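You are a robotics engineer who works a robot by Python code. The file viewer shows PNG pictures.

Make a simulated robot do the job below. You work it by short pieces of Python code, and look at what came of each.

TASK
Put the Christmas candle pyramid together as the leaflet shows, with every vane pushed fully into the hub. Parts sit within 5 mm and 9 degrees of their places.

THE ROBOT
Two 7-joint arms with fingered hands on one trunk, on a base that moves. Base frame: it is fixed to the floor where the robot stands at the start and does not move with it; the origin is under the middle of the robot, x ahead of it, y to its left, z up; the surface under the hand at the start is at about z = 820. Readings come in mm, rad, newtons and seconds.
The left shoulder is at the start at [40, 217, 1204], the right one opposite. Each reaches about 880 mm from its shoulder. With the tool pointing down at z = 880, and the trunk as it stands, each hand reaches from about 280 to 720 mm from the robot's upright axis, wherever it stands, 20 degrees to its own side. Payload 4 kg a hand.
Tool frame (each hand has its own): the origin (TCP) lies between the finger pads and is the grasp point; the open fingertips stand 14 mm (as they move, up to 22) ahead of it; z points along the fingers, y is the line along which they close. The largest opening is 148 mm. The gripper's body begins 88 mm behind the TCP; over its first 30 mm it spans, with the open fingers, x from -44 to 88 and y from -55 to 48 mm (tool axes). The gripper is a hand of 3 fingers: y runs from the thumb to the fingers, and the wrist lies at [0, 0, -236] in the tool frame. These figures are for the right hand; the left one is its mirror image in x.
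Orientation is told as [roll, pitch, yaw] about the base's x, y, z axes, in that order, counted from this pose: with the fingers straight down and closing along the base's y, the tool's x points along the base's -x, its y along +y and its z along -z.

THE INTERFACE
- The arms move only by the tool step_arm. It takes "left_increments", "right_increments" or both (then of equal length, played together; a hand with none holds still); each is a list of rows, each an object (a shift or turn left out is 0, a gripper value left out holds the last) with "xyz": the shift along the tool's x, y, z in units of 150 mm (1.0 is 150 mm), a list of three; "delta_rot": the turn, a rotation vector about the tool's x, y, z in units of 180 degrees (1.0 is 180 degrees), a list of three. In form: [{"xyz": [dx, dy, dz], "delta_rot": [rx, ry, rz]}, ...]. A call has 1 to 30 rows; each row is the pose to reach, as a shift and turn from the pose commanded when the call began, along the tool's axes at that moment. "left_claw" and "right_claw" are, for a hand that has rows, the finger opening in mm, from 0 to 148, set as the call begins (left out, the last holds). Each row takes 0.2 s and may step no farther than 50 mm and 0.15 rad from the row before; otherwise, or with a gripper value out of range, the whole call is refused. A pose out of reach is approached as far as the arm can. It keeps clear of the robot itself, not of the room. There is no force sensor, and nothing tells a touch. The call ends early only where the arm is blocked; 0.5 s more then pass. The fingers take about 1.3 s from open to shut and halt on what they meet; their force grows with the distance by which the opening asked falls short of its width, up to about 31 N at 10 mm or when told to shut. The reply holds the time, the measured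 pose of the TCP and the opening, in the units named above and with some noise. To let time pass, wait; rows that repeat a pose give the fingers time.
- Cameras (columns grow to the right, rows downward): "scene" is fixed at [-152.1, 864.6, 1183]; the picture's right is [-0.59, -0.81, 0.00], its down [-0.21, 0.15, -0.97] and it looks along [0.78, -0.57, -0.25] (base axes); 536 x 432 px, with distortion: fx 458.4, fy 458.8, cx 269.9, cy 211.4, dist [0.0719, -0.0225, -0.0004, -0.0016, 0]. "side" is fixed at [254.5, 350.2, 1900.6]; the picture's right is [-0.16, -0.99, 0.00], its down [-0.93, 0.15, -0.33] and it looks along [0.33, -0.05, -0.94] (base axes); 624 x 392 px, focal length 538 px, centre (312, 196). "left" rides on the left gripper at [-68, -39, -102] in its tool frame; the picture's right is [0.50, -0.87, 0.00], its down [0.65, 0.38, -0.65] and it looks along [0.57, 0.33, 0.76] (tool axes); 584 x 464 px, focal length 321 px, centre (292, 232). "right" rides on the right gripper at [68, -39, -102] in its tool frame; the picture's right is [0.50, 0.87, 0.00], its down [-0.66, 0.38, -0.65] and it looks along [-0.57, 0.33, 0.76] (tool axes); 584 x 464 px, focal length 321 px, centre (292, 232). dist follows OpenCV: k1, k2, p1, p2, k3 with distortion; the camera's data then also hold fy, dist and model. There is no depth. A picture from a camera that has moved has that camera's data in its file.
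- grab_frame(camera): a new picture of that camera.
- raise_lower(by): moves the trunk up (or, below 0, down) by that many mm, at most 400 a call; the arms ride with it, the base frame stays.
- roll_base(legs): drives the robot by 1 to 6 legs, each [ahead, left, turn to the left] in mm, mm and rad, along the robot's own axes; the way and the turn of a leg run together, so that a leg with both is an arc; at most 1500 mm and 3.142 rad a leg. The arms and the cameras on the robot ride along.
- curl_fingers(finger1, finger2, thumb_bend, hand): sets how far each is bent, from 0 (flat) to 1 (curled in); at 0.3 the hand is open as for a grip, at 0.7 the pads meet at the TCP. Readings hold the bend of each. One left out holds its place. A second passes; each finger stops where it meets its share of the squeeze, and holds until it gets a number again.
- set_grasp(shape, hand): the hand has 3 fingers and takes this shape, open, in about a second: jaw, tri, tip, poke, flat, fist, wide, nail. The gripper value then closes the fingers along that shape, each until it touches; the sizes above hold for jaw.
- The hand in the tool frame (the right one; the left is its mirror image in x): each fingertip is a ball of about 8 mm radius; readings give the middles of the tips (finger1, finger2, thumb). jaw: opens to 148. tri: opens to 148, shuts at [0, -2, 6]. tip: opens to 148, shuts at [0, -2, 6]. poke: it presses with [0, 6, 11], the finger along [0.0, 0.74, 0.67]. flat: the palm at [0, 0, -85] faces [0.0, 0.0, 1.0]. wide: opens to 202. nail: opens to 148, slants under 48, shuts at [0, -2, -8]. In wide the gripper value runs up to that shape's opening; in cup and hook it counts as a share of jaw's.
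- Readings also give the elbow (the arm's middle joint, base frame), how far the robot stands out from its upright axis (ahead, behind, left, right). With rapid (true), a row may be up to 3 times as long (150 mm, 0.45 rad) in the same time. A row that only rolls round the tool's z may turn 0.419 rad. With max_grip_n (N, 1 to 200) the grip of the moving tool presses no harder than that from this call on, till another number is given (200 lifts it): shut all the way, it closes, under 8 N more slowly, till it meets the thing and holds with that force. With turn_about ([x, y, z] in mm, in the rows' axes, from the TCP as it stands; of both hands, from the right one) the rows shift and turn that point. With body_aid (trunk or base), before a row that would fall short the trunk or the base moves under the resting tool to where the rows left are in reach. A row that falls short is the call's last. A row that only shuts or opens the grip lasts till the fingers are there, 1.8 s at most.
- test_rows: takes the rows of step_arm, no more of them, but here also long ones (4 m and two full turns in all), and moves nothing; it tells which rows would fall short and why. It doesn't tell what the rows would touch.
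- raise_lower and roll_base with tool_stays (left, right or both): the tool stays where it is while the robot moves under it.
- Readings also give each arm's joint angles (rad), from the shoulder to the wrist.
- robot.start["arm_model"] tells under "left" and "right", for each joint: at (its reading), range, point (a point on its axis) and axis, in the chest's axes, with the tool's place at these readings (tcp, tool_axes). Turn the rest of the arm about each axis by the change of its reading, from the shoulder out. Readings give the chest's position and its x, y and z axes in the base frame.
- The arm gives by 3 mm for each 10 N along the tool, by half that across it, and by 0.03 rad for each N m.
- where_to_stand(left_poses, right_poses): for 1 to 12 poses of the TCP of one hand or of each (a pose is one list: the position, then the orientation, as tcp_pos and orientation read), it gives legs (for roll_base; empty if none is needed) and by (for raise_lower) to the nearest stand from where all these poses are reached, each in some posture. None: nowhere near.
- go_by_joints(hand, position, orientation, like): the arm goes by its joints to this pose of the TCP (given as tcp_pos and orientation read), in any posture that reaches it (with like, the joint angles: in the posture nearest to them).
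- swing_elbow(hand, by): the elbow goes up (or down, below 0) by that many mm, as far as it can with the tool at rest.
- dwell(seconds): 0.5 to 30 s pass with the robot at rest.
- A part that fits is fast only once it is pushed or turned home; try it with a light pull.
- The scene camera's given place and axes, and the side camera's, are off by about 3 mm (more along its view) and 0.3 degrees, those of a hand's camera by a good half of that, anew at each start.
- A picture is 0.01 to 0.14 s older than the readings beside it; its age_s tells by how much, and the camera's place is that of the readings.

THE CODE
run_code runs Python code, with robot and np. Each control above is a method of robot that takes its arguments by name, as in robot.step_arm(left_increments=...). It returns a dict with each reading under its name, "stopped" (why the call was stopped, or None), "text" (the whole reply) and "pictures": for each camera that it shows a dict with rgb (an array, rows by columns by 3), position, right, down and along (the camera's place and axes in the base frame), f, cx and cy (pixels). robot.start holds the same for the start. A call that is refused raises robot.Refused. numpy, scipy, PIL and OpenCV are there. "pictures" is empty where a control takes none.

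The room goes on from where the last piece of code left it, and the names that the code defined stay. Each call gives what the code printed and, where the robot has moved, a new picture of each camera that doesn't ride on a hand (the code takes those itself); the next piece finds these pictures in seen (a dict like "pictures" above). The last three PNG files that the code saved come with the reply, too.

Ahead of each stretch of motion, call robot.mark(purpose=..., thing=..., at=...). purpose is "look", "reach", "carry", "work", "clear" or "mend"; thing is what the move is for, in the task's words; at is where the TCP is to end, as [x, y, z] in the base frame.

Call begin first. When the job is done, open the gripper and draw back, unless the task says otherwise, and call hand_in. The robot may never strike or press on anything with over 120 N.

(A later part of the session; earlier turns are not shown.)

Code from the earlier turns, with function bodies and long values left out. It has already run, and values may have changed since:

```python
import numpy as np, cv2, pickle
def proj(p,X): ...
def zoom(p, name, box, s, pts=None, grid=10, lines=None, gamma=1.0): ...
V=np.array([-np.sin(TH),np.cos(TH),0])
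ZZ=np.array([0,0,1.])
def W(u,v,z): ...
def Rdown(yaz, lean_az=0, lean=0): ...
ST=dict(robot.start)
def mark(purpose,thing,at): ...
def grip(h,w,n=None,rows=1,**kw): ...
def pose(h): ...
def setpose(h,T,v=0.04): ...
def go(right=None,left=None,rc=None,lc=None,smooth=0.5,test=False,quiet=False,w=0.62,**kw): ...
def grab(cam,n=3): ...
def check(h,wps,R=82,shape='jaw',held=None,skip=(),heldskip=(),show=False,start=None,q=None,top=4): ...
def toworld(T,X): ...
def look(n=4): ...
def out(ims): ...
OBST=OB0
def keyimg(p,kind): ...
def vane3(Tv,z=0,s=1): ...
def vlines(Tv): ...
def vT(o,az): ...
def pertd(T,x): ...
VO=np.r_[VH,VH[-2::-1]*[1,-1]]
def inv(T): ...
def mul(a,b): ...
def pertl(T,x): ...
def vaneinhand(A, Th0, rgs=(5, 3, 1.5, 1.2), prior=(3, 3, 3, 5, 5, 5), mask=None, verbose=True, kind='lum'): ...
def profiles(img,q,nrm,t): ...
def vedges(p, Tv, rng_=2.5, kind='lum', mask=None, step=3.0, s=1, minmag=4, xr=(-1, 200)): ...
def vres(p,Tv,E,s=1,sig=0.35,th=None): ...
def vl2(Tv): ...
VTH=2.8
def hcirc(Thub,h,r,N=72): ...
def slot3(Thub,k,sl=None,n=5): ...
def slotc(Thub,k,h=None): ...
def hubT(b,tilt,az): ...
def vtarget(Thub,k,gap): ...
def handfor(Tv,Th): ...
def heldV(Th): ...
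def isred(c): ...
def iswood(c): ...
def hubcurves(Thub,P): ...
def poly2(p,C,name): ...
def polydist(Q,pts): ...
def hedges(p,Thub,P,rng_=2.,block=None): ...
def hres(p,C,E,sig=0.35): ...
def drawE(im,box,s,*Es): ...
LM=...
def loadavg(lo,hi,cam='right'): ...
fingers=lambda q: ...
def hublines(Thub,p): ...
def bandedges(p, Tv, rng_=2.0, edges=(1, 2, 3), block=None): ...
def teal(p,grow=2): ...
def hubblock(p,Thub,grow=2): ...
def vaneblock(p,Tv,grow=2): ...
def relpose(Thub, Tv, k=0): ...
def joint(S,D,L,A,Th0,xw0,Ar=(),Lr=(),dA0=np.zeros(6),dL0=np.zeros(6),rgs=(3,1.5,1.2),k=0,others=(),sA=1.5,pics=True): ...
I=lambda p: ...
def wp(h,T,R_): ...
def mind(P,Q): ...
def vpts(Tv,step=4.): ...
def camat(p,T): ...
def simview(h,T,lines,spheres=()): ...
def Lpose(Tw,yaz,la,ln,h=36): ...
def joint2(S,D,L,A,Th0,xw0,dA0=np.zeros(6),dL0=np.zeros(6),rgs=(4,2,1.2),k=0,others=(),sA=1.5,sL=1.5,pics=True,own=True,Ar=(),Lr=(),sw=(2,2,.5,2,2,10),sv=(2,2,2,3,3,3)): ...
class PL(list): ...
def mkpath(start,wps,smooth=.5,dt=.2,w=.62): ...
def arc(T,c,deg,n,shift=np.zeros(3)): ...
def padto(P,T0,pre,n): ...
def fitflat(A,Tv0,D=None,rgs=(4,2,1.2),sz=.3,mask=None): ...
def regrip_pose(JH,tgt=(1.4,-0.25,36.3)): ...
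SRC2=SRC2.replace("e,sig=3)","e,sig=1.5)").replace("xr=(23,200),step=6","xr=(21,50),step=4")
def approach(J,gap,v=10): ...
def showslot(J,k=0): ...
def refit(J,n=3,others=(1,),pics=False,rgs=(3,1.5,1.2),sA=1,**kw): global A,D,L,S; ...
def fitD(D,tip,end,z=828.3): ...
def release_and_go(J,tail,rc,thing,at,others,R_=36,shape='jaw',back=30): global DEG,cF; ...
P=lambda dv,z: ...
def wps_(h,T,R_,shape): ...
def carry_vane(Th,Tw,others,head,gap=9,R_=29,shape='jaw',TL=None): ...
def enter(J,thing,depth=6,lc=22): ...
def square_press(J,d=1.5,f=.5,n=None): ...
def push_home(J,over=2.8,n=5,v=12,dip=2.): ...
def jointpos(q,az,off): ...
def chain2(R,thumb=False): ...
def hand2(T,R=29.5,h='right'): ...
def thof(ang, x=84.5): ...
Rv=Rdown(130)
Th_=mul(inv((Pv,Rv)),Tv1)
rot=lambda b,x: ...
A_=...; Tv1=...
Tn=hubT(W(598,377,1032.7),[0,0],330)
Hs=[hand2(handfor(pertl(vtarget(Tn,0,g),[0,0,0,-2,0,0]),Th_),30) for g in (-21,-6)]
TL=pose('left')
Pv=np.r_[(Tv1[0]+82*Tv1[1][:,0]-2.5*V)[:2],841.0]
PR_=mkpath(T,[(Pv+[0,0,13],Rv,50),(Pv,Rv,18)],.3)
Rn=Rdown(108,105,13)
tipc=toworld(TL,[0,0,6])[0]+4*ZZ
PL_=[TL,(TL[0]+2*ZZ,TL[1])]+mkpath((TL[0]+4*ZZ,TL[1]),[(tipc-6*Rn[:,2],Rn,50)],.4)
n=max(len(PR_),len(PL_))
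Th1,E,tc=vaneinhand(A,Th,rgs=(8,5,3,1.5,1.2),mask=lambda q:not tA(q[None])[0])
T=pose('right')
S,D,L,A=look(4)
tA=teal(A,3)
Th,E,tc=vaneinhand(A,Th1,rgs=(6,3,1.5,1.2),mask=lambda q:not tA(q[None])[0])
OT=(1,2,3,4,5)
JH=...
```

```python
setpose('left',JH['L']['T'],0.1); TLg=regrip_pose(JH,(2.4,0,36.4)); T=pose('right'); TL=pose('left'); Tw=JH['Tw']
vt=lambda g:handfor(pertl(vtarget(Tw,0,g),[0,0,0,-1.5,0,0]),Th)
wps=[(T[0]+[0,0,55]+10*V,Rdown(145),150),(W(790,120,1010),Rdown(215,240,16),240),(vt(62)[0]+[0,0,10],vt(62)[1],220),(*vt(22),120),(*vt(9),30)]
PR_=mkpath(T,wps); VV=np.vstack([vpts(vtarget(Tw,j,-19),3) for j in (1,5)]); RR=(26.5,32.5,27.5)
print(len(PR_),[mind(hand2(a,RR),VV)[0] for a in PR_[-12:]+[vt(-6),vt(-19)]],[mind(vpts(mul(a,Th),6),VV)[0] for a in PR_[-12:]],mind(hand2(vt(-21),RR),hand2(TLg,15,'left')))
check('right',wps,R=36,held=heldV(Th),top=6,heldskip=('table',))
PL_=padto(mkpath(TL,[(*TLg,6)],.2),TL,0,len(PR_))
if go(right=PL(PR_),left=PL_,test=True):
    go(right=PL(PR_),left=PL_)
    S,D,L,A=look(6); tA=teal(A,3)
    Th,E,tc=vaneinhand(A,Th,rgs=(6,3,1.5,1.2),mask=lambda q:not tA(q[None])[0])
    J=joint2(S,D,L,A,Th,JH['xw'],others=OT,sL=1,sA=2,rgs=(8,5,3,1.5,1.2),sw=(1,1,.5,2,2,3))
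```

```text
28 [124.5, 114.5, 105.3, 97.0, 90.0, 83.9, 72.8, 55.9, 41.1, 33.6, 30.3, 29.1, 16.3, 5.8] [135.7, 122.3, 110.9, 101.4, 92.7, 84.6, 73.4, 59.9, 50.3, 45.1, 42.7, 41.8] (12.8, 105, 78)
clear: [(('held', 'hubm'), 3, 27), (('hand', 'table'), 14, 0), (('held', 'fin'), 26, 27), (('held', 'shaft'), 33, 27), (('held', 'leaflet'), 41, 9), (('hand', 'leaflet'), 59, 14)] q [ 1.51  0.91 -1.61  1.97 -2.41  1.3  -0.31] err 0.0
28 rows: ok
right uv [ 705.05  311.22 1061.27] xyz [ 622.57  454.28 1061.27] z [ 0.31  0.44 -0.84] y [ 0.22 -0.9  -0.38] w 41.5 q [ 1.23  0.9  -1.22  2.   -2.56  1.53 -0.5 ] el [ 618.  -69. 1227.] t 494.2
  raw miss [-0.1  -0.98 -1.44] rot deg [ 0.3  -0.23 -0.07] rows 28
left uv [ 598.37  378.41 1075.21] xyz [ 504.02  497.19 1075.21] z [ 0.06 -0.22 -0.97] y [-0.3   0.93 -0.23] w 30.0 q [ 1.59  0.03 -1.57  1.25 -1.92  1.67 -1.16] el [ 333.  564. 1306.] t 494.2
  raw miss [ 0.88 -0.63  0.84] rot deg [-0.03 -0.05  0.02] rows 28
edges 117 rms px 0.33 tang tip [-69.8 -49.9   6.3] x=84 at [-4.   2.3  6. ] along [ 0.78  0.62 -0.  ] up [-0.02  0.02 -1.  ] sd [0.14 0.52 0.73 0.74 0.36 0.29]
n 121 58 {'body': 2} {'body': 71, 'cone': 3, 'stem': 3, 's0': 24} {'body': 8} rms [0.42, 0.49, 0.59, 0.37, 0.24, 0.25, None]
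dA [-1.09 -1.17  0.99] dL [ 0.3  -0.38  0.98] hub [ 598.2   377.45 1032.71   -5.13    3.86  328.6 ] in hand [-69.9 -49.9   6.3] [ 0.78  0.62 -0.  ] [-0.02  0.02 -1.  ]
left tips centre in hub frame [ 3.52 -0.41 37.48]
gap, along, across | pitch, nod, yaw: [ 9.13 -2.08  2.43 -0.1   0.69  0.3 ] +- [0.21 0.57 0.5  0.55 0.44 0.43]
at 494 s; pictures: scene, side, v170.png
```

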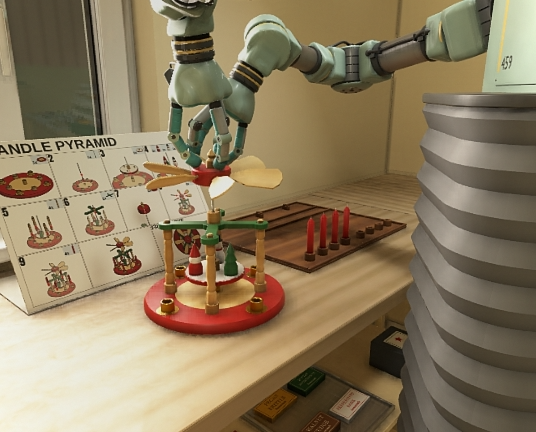

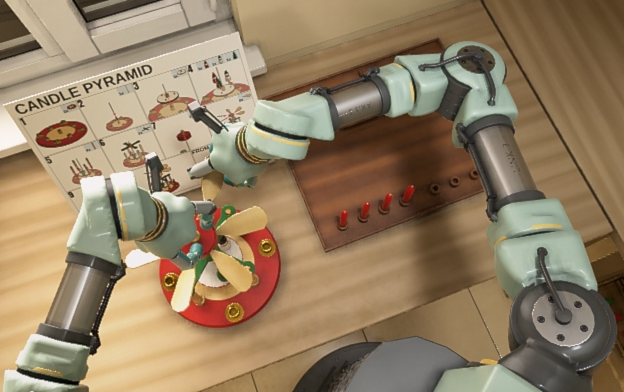

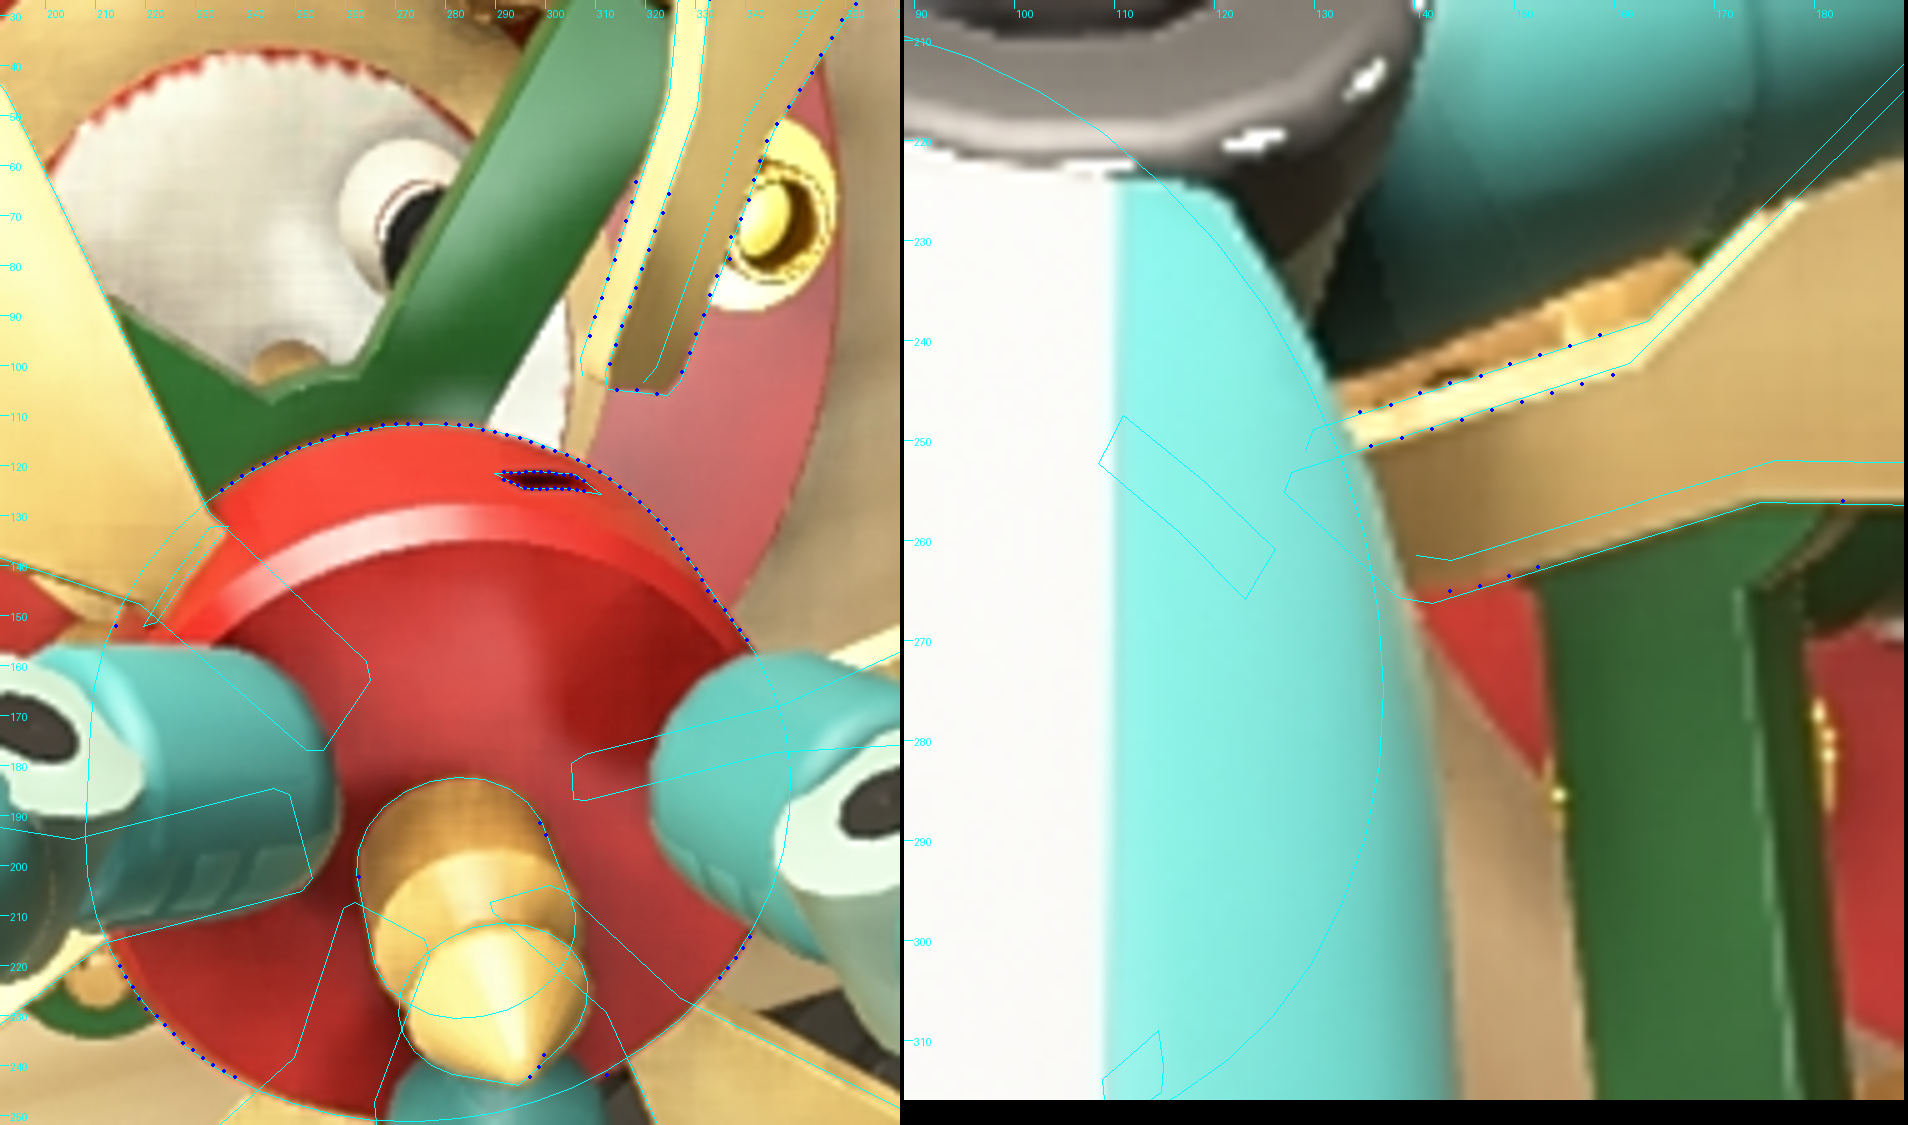

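```python
import inspect
mark('carry','sixth vane',handfor(vtarget(J['Tw'],0,2.0),J['Th'])[0])
approach(J,2.2,12)
J=refit(J,4,others=OT,rgs=(4,2,1.2)); showslot(J)
```

```text
right uv [ 699.29  315.95 1061.6 ] xyz [ 615.93  457.67 1061.6 ] z [ 0.32  0.43 -0.84] y [ 0.21 -0.9  -0.38] w 41.6 q [ 1.24  0.88 -1.23  2.   -2.58  1.56 -0.48] el [ 616.  -65. 1225.] t 495.4
  raw miss [0.52 1.56 0.09] rot deg [-0.26  0.05  0.26] rows 5
n 125 33 {'body': 23} {'body': 58, 'cone': 3, 'stem': 3, 's0': 8} {'body': 8} rms [0.4, 0.65, 0.32, 0.5, 0.17, 0.27, None]
dA [-0.77  0.39  0.07] dL [ 0.33 -0.3   0.65] hub [ 598.46  377.18 1032.7    -4.94    3.75  328.57] in hand [-69.8 -50.2   6.1] [ 0.78  0.62 -0.  ] [-0.02  0.03 -1.  ]
left tips centre in hub frame [ 3.16 -0.18 37.33]
gap, along, across | pitch, nod, yaw: [ 0.75  0.66  0.19  0.21 -0.08  0.19] +- [0.33 0.56 0.48 0.62 0.45 0.37]
at 495 s; pictures: scene, side, v171.png
```

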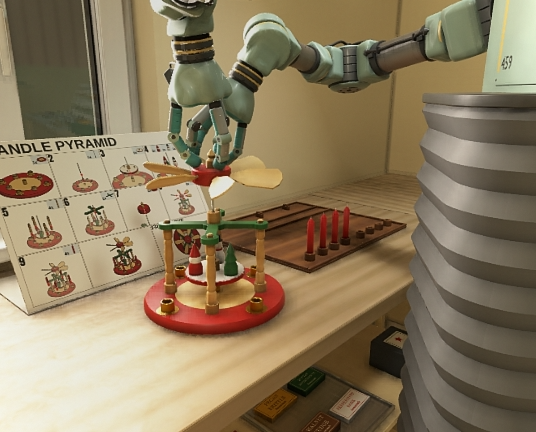

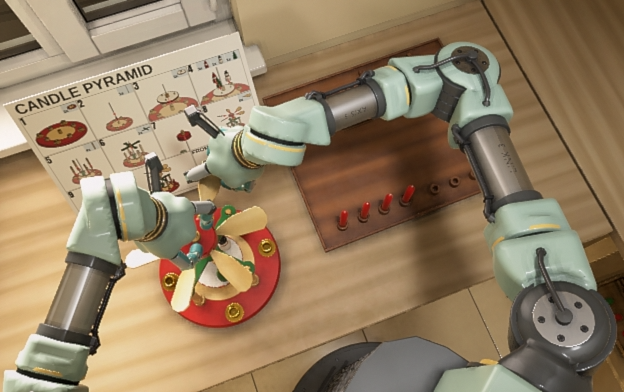

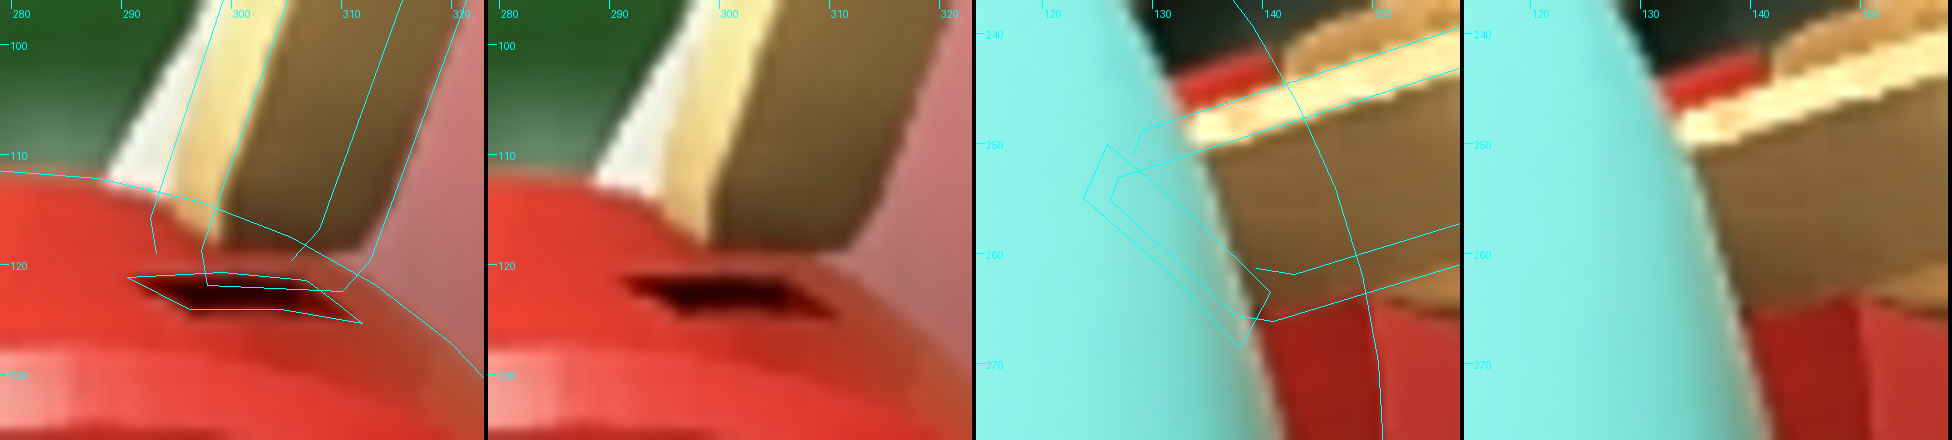

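```python
J1=joint2(S,D,L,A,J['Th'],J['xw'],others=OT,sL=1,dL0=J['dL'],sA=1.5,rgs=(6,4,2,1.2),sw=(1,1,.5,2,2,3),pics=False)
showslot(J1)
ln=lambda p,J:vl2(J['Tv'])+hublines(J['Tw'],p)+sum([vl2(vtarget(J['Tw'],j,-19)) for j in OT],[])
out([zoom(J1['L'],None,(150,0,450,230),3,lines=ln(J1['L'],J1)),zoom(J1['A'],None,(30,110,360,340),3,lines=ln(J1['A'],J1))])
```

```text
n 125 33 {'body': 23} {'body': 59, 'cone': 2, 'stem': 3, 's0': 3} {'body': 8} rms [0.4, 0.68, 0.32, 0.43, 0.17, 0.27, None]
dA [-0.83  0.42 -0.  ] dL [ 0.32 -0.33  0.58] hub [ 598.49  377.15 1032.71   -5.14    3.81  328.55] in hand [-69.7 -50.2   6.1] [ 0.78  0.62 -0.  ] [-0.03  0.03 -1.  ]
left tips centre in hub frame [ 3.2  -0.17 37.24]
gap, along, across | pitch, nod, yaw: [0.67 0.6  0.09 0.21 0.02 0.15] +- [0.35 0.57 0.5  0.63 0.48 0.38]
at 495 s; pictures: v172.png, v173.png
```

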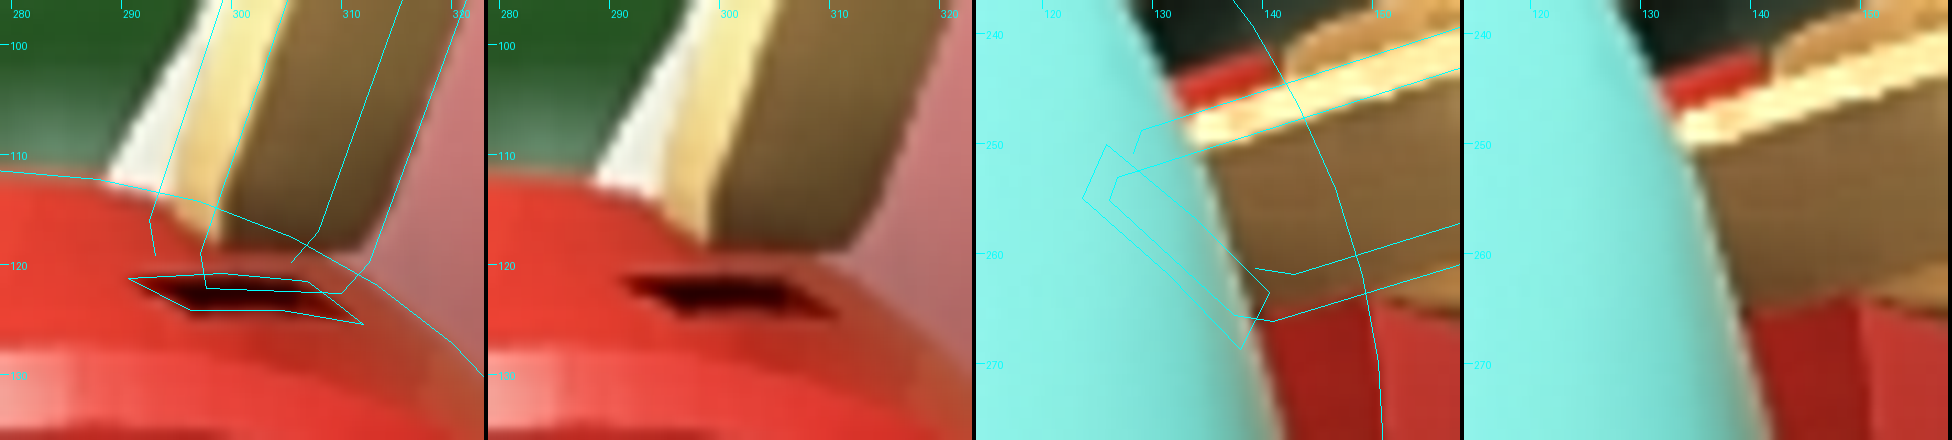

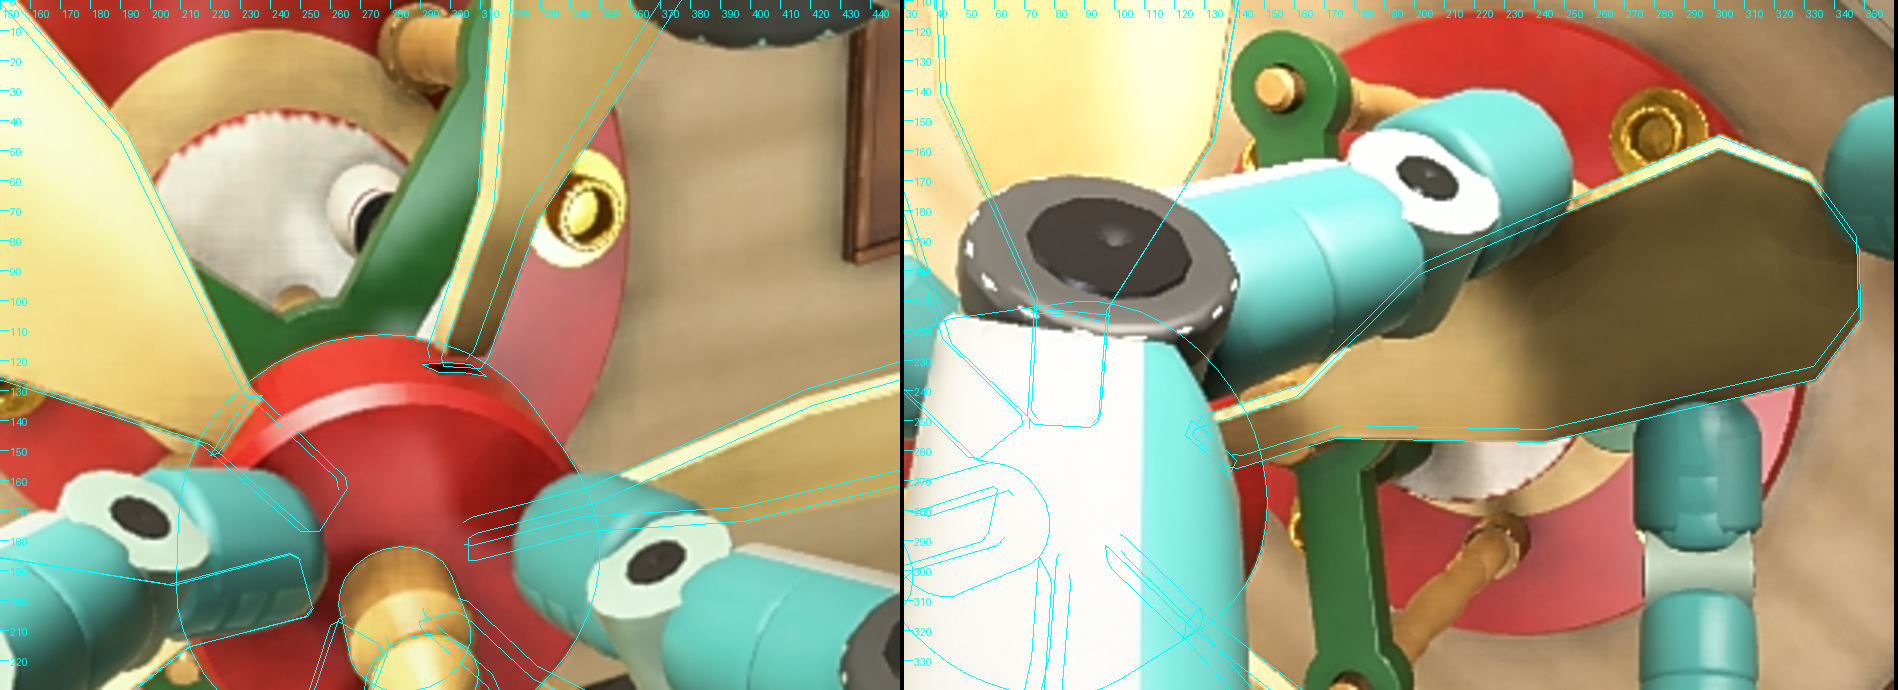

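```python
print(VO)
print(proj(J1['L'],vane3(J1['Tv'],0)).round(1))
print(proj(J1['L'],vane3(J1['Tv'],-VTH)).round(1))
print(LM)
out([zoom(J1['L'],None,(284,104,320,130),26,gamma=.7,grid=2),zoom(J1['A'],None,(120,110,320,350),4)])
```

```text
[[  0.     4.02]
 [  1.31   5.02]
 [ 20.49   5.02]
 [ 50.53  18.13]
 [ 95.03  21.15]
 [104.33  12.16]
 [107.29   0.  ]
 [104.33 -12.16]
 [ 95.03 -21.15]
 [ 50.53 -18.13]
 [ 20.49  -5.02]
 [  1.31  -5.02]
 [  0.    -4.02]]
[[ 297.8  122.2]
 [ 297.3  119. ]
 [ 314.4   69.1]
 [ 324.1  -45.3]
 [ 394.8 -311.6]
 [ 433.9 -342.5]
 [ 458.4 -309.8]
 [ 464.8 -246.9]
 [ 454.4 -174.1]
 [ 381.3   -6.3]
 [ 330.    72.8]
 [ 312.6  119.8]
 [ 310.   122.7]]
[[ 293.2  119.2]
 [ 292.6  116.1]
 [ 309.1   66.4]
 [ 317.2  -47.2]
 [ 384.1 -309.4]
 [ 422.8 -339.8]
 [ 447.9 -307.9]
 [ 455.5 -246.1]
 [ 446.3 -174.3]
 [ 375.4   -8.2]
 [ 324.9   70.2]
 [ 308.   117. ]
 [ 305.5  119.9]]
{'tA': array([569.11, 450.89, 967.1 ]), 'tB': array([461.08, 429.99, 967.1 ]), 'tC': array([439.85, 538.16, 967.1 ]), 'tD': array([547.95, 559.68, 967.1 ]), 'boss': array([505.47, 494.43, 981.2 ])}
at 495 s; pictures: v174.png
```

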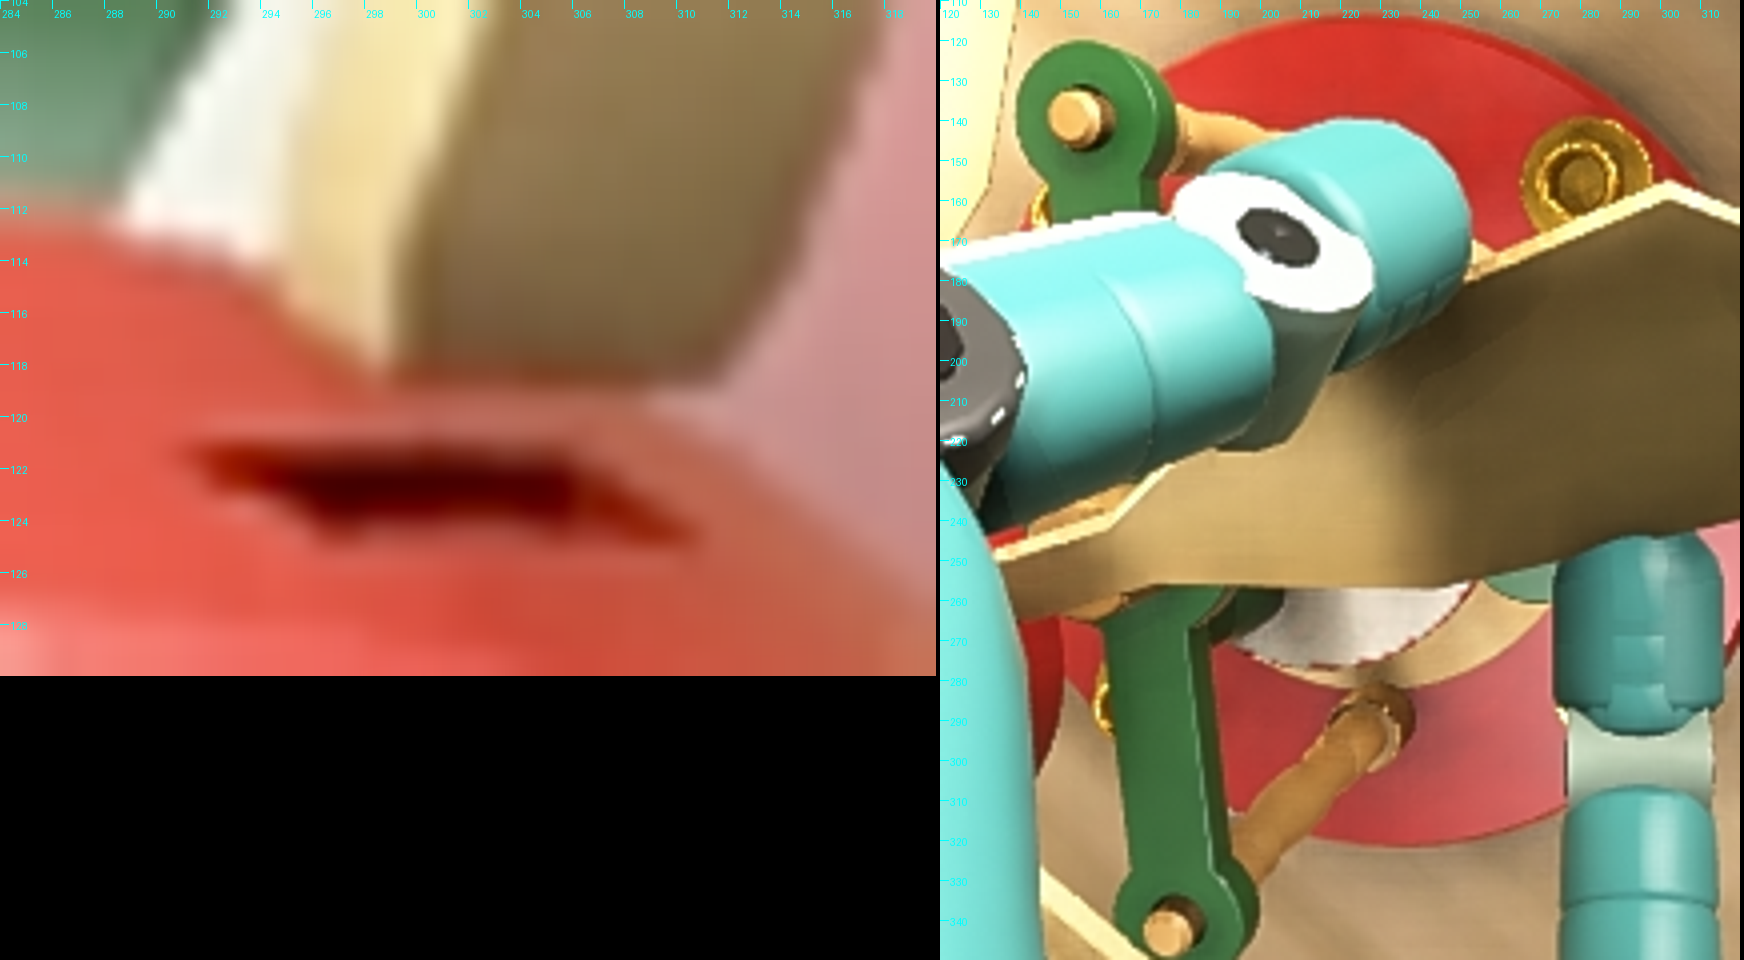

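```python
SRC3=SRC2.replace("Ar=(),Lr=(),","Ar=(),Lr=(),Lv=(),nA=(),")
SRC3=SRC3.replace("        EhA={n:e","        EoA=[(j,vedges(A_,vtarget(Tw,j,-19),min(rg,3),mask=lambda q:not tA(q[None])[0],xr=(22,96),step=4)) for j in nA]\n        EhA={n:e")
SRC3=SRC3.replace("+[pr(L_,X,q,.7) for X,q in Lr]+","+[pr(L_,X,q,.7) for X,q in Lr]+[pr(L_,vane3(Tv,0)[i],q,.3) for i,q in Lv]+[vres(A_,vtarget(Tw,j,-19),e,sig=2.) for j,e in EoA]+")
exec(SRC3)
Lv=[(0,(299.0,118.6)),(12,(311.4,118.9))]
for nA in ((),(5,),(1,)):
    J1=joint2(S,D,L,A,J['Th'],J['xw'],others=OT,sL=1,dL0=J['dL'],sA=1.5,rgs=(4,2,1.2),sw=(1,1,.5,2,2,3),pics=False,Lv=Lv,nA=nA)
    print(nA,[(n,proj(J1['A'],LM[n])[0].round(1)) for n in ('tA','tB','tD')],[proj(J1['A'],vtarget(J1['Tw'],j,30)[0])[0].round() for j in (1,5)])
showslot(J1)
```

```text
n 126 35 {'body': 23} {'body': 60, 'cone': 3, 'stem': 4, 's0': 19} {'body': 10} rms [0.44, 0.55, 0.54, 0.57, 0.46, 0.25, 0.75]
dA [ 0.1  -0.18  1.3 ] dL [ 0.05 -0.34  0.31] hub [ 598.01  377.34 1032.31   -4.31    2.12  328.58] in hand [-70.1 -49.6   7. ] [ 0.79  0.62 -0.01] [-0.03  0.02 -1.  ]
left tips centre in hub frame [ 2.88  0.15 37.4 ]
gap, along, across | pitch, nod, yaw: [ 2.2   1.29  0.64 -0.76 -1.36  1.02] +- [0.21 0.61 0.5  0.61 0.38 0.36]
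() [('tA', array([265.7, 243.6])), ('tB', array([176., 343.])), ('tD', array([151.2, 139.3]))] [array([ 90., 155.]), array([168., 360.])]
n 125 33 {'body': 22} {'body': 61, 'cone': 3, 'stem': 3, 's0': 18} {'body': 8} rms [0.48, 0.64, 0.99, 0.49, 0.16, 0.67, 0.6]
dA [ 0.07 -0.03  1.47] dL [ 0.21 -0.3   0.35] hub [ 598.12  377.22 1032.62   -3.79    3.65  328.19] in hand [-70.1 -49.6   7. ] [ 0.79  0.62 -0.01] [-0.03  0.02 -1.  ]
left tips centre in hub frame [ 2.94 -0.27 37.12]
gap, along, across | pitch, nod, yaw: [ 2.07  1.13  0.28  0.41 -1.16  1.39] +- [0.24 0.65 0.54 0.57 0.41 0.4 ]
(5,) [('tA', array([265.8, 244.2])), ('tB', array([175.8, 343.6])), ('tD', array([151.6, 139.9]))] [array([ 92., 155.]), array([166., 362.])]
n 125 34 {'body': 22} {'body': 60, 'cone': 3, 'stem': 2, 's0': 19} {'body': 8} rms [0.44, 0.61, 0.5, 0.57, 0.34, 0.3, 0.27]
dA [ 0.16 -0.15  1.02] dL [ 0.1  -0.24  0.45] hub [ 598.16  377.49 1032.22   -5.1     1.54  328.71] in hand [-70.1 -49.7   6.9] [ 0.79  0.62 -0.01] [-0.03  0.02 -1.  ]
left tips centre in hub frame [ 2.98  0.4  37.62]
gap, along, across | pitch, nod, yaw: [ 2.22  1.25  0.62 -1.3  -1.14  0.68] +- [0.2  0.6  0.49 0.6  0.36 0.31]
(1,) [('tA', array([265.7, 243.6])), ('tB', array([176.2, 343. ])), ('tD', array([151. , 139.3]))] [array([ 88., 155.]), array([168., 360.])]
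at 495 s; pictures: v175.png
```

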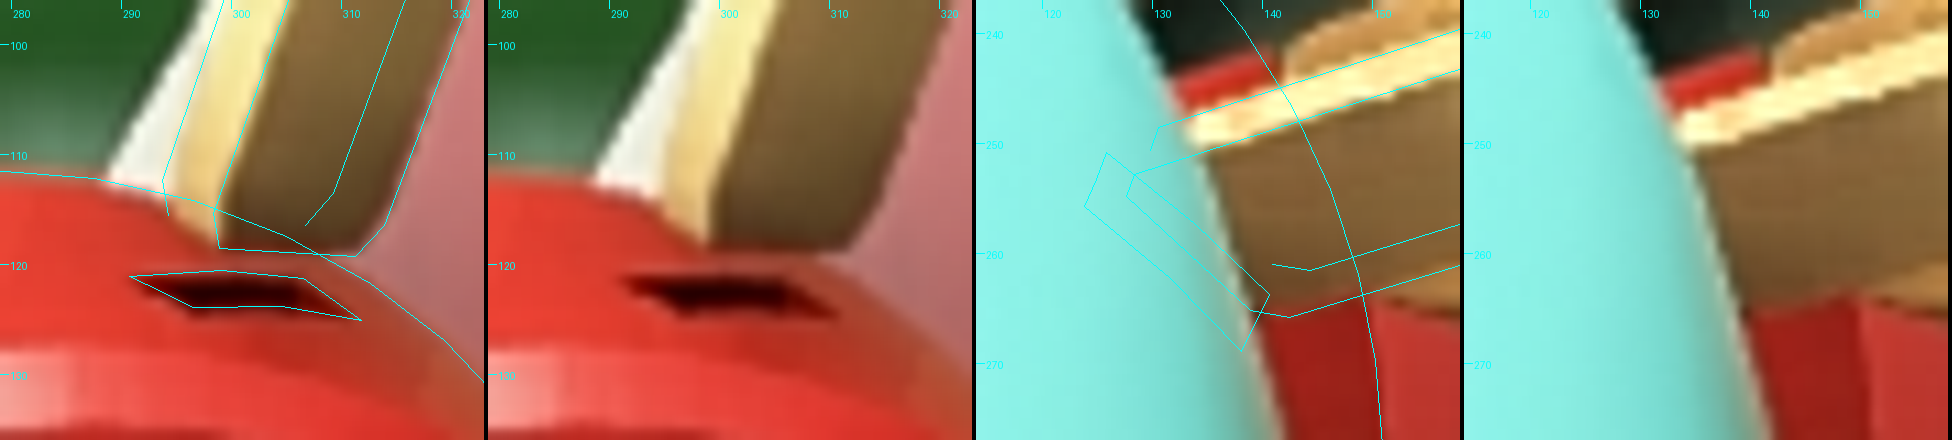

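```python
J=J1
enter(J,'sixth vane',lc=26)
J=refit(J,4,others=OT,rgs=(4,2,1.2),nA=(1,)); showslot(J)
```

```text
right uv [ 692.69  319.53 1059.08] xyz [ 608.72  459.76 1059.08] z [ 0.31  0.46 -0.83] y [ 0.21 -0.89 -0.41] w 41.9 q [ 1.2   0.89 -1.22  2.03 -2.58  1.52 -0.45] el [ 617.  -66. 1218.] t 497.5
  raw miss [0.96 0.74 0.25] rot deg [0.21 0.04 0.48] rows 9
left uv [ 598.65  378.37 1075.47] xyz [ 504.3   497.21 1075.47] z [ 0.06 -0.22 -0.97] y [-0.3   0.93 -0.23] w 24.9 q [ 1.59  0.03 -1.57  1.25 -1.92  1.67 -1.16] el [ 334.  566. 1308.] t 497.5
  raw miss [ 0.41 -0.12  0.37] rot deg [-0.01 -0.01  0.01] rows 9
n 112 31 {'body': 30} {'body': 53, 'cone': 4, 'stem': 4} {'body': 10} rms [0.43, 0.51, 0.25, 0.61, 0.63, 0.34, 0.18]
dA [-0.62 -0.18 -0.25] dL [ 0.72 -0.07  1.12] hub [ 597.95  377.   1032.61   -5.61    3.02  328.5 ] in hand [-69.9 -49.9   6.3] [ 0.79  0.62 -0.01] [-0.03  0.03 -1.  ]
left tips centre in hub frame [ 3.98  1.06 37.96]
gap, along, across | pitch, nod, yaw: [-6.19 -0.09  0.03  1.11  1.   -0.13] +- [0.35 0.55 0.48 0.49 0.45 0.32]
at 498 s; pictures: scene, side, v176.png
```

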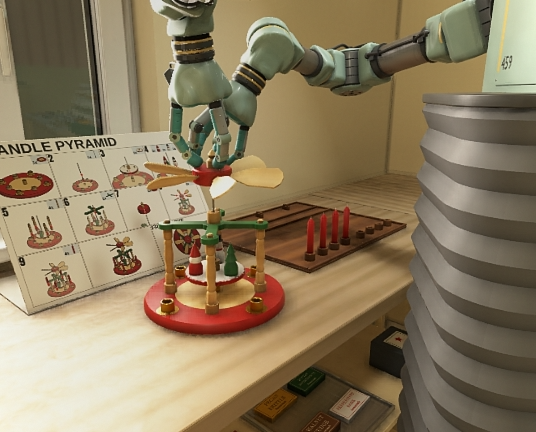

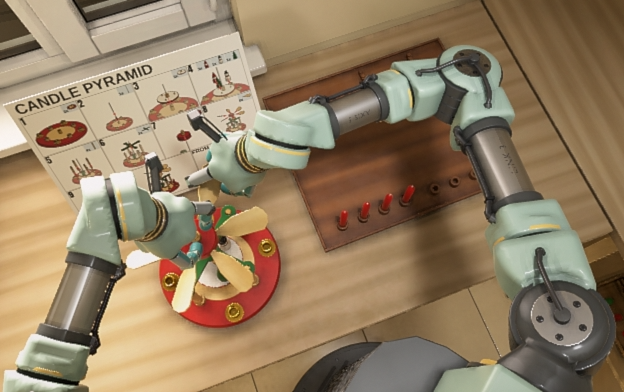

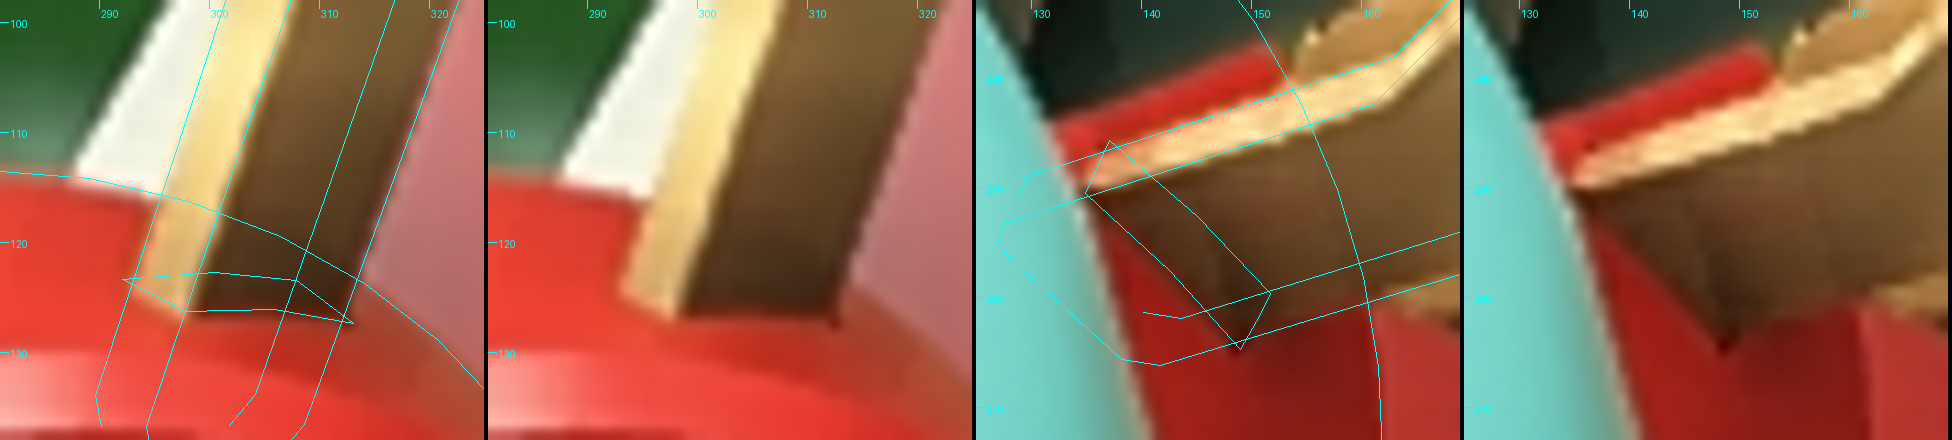

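```python
push_home(J,over=2.8,dip=1.5)
J['xw']=J['xw']+np.array([-1.5,1,0,5,-3,0])
J=refit(J,4,others=OT,rgs=(8,5,3,1.5,1.2),nA=(1,)); showslot(J)
```

```text
[-13.11   7.93  -2.48]
right uv [ 679.29  327.57 1055.97] xyz [ 593.91  464.76 1055.97] z [ 0.29  0.47 -0.83] y [ 0.2  -0.88 -0.43] w 41.0 q [ 1.19  0.87 -1.21  2.05 -2.59  1.53 -0.41] el [ 614.  -61. 1213.] t 500.6
  raw miss [ 0.92  0.84 -1.07] rot deg [0.08 0.03 0.12] rows 12
left uv [ 598.56  378.76 1075.71] xyz [ 504.13  497.58 1075.71] z [ 0.06 -0.22 -0.97] y [-0.3   0.93 -0.23] w 15.9 q [ 1.59  0.03 -1.57  1.25 -1.92  1.68 -1.17] el [ 332.  564. 1308.] t 500.6
  raw miss [-0.24  1.08  0.65] rot deg [0.11 0.21 0.08] rows 12
n 95 28 {'body': 23} {'body': 51, 'cone': 4} {'body': 10} rms [0.5, 0.86, 0.25, 0.51, 0.67, 0.3, 0.21]
dA [ 0.16 -1.12 -0.26] dL [ 0.07 -0.09  0.44] hub [ 595.76  378.41 1032.67    2.36   -0.61  326.99] in hand [-70.1 -49.4   8.6] [ 0.79  0.62 -0.03] [-0.05  0.01 -1.  ]
left tips centre in hub frame [ 2.43  0.58 37.71]
gap, along, across | pitch, nod, yaw: [-19.39  -0.53  -0.91   1.7   -2.17   3.36] +- [0.31 0.94 0.77 0.45 0.46 0.48]
at 501 s; pictures: scene, side, v177.png
```

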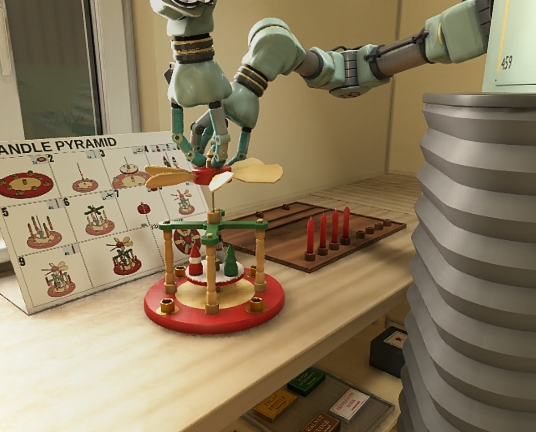

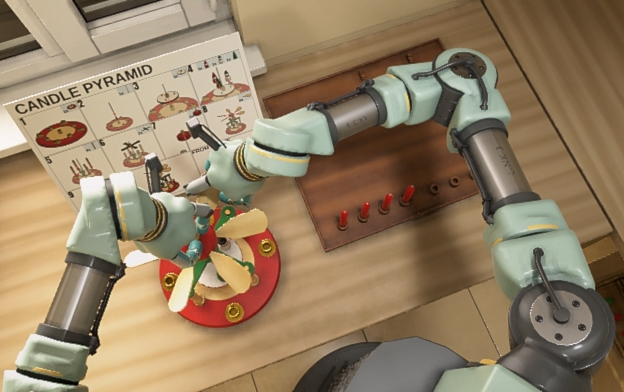

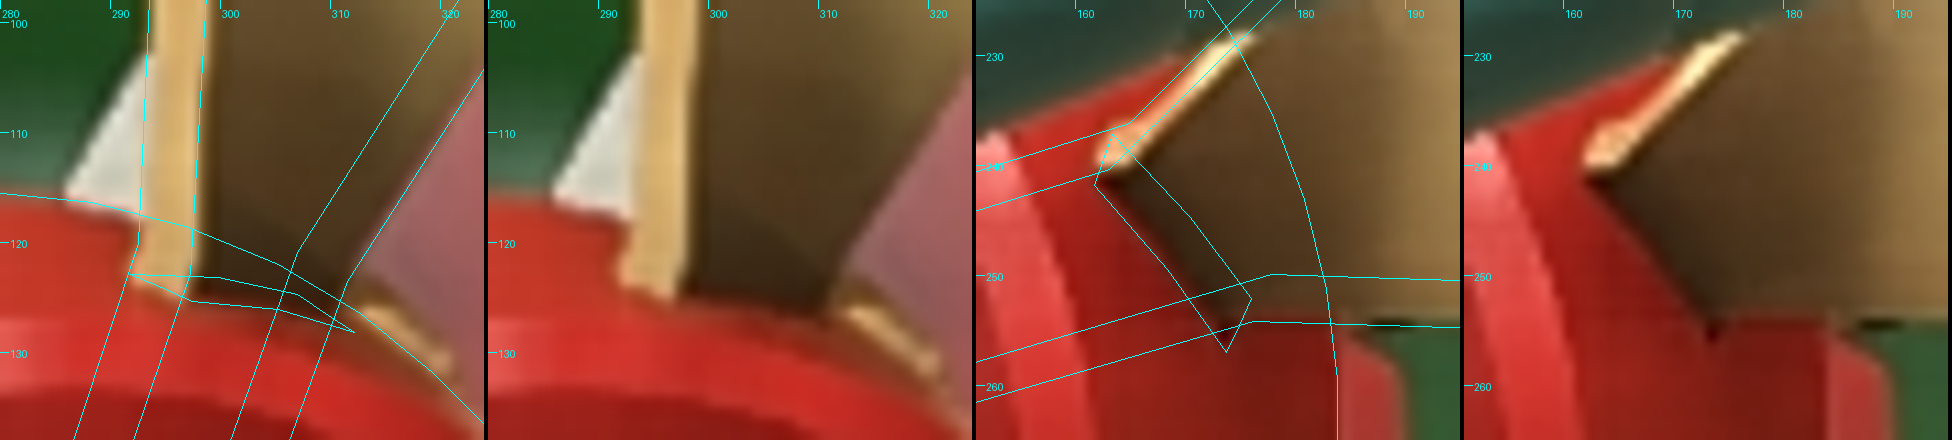

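```python
out([I(L),I(A)])
out([zoom(J['L'],None,(200,40,420,220),5)])
print(OBST.keys() if hasattr(OBST,'keys') else type(OBST))
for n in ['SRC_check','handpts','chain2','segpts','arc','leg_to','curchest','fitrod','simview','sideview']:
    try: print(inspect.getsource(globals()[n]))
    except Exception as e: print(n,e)
```

```text
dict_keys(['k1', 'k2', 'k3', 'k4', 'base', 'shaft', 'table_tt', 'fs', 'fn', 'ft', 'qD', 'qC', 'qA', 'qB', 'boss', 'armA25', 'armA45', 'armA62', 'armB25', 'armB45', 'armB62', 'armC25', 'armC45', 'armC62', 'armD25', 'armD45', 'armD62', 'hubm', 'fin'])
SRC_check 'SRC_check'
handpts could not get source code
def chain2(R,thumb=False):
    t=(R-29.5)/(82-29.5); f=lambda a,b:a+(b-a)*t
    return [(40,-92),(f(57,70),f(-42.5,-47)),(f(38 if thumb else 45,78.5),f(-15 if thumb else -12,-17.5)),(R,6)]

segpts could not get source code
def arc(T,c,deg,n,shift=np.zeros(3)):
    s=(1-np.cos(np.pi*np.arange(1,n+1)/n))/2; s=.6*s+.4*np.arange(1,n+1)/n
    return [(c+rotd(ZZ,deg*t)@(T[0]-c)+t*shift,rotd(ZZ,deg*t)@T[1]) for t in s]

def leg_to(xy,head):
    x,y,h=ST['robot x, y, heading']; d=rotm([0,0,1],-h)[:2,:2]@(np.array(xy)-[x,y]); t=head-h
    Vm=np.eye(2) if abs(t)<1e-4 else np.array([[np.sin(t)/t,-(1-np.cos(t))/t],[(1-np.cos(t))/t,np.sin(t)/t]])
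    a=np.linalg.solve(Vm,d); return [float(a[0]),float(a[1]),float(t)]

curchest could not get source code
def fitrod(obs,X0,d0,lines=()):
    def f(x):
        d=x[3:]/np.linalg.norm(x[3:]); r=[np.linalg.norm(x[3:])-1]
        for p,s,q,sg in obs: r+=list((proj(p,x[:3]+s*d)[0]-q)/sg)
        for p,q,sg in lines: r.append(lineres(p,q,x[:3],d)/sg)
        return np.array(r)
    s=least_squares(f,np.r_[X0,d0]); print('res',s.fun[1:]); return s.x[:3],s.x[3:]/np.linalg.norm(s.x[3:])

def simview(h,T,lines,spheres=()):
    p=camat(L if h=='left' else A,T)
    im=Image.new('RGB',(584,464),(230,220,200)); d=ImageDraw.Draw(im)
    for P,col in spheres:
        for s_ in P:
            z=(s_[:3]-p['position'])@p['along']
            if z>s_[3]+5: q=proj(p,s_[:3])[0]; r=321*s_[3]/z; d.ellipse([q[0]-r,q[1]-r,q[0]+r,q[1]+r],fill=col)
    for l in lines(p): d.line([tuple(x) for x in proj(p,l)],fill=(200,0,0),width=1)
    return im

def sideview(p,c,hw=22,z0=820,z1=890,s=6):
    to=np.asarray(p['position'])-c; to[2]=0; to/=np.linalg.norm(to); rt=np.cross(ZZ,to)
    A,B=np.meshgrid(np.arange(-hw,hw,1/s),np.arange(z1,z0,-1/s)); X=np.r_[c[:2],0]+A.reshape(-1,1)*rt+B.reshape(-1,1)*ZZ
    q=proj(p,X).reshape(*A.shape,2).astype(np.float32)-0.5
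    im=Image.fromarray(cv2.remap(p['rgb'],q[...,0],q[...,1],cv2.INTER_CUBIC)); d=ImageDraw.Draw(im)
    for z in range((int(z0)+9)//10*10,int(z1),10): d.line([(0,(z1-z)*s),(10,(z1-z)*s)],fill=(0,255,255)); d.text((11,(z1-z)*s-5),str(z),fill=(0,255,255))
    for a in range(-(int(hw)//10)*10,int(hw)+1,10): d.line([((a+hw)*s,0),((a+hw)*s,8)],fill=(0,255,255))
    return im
at 501 s; pictures: v178.png, v179.png
```

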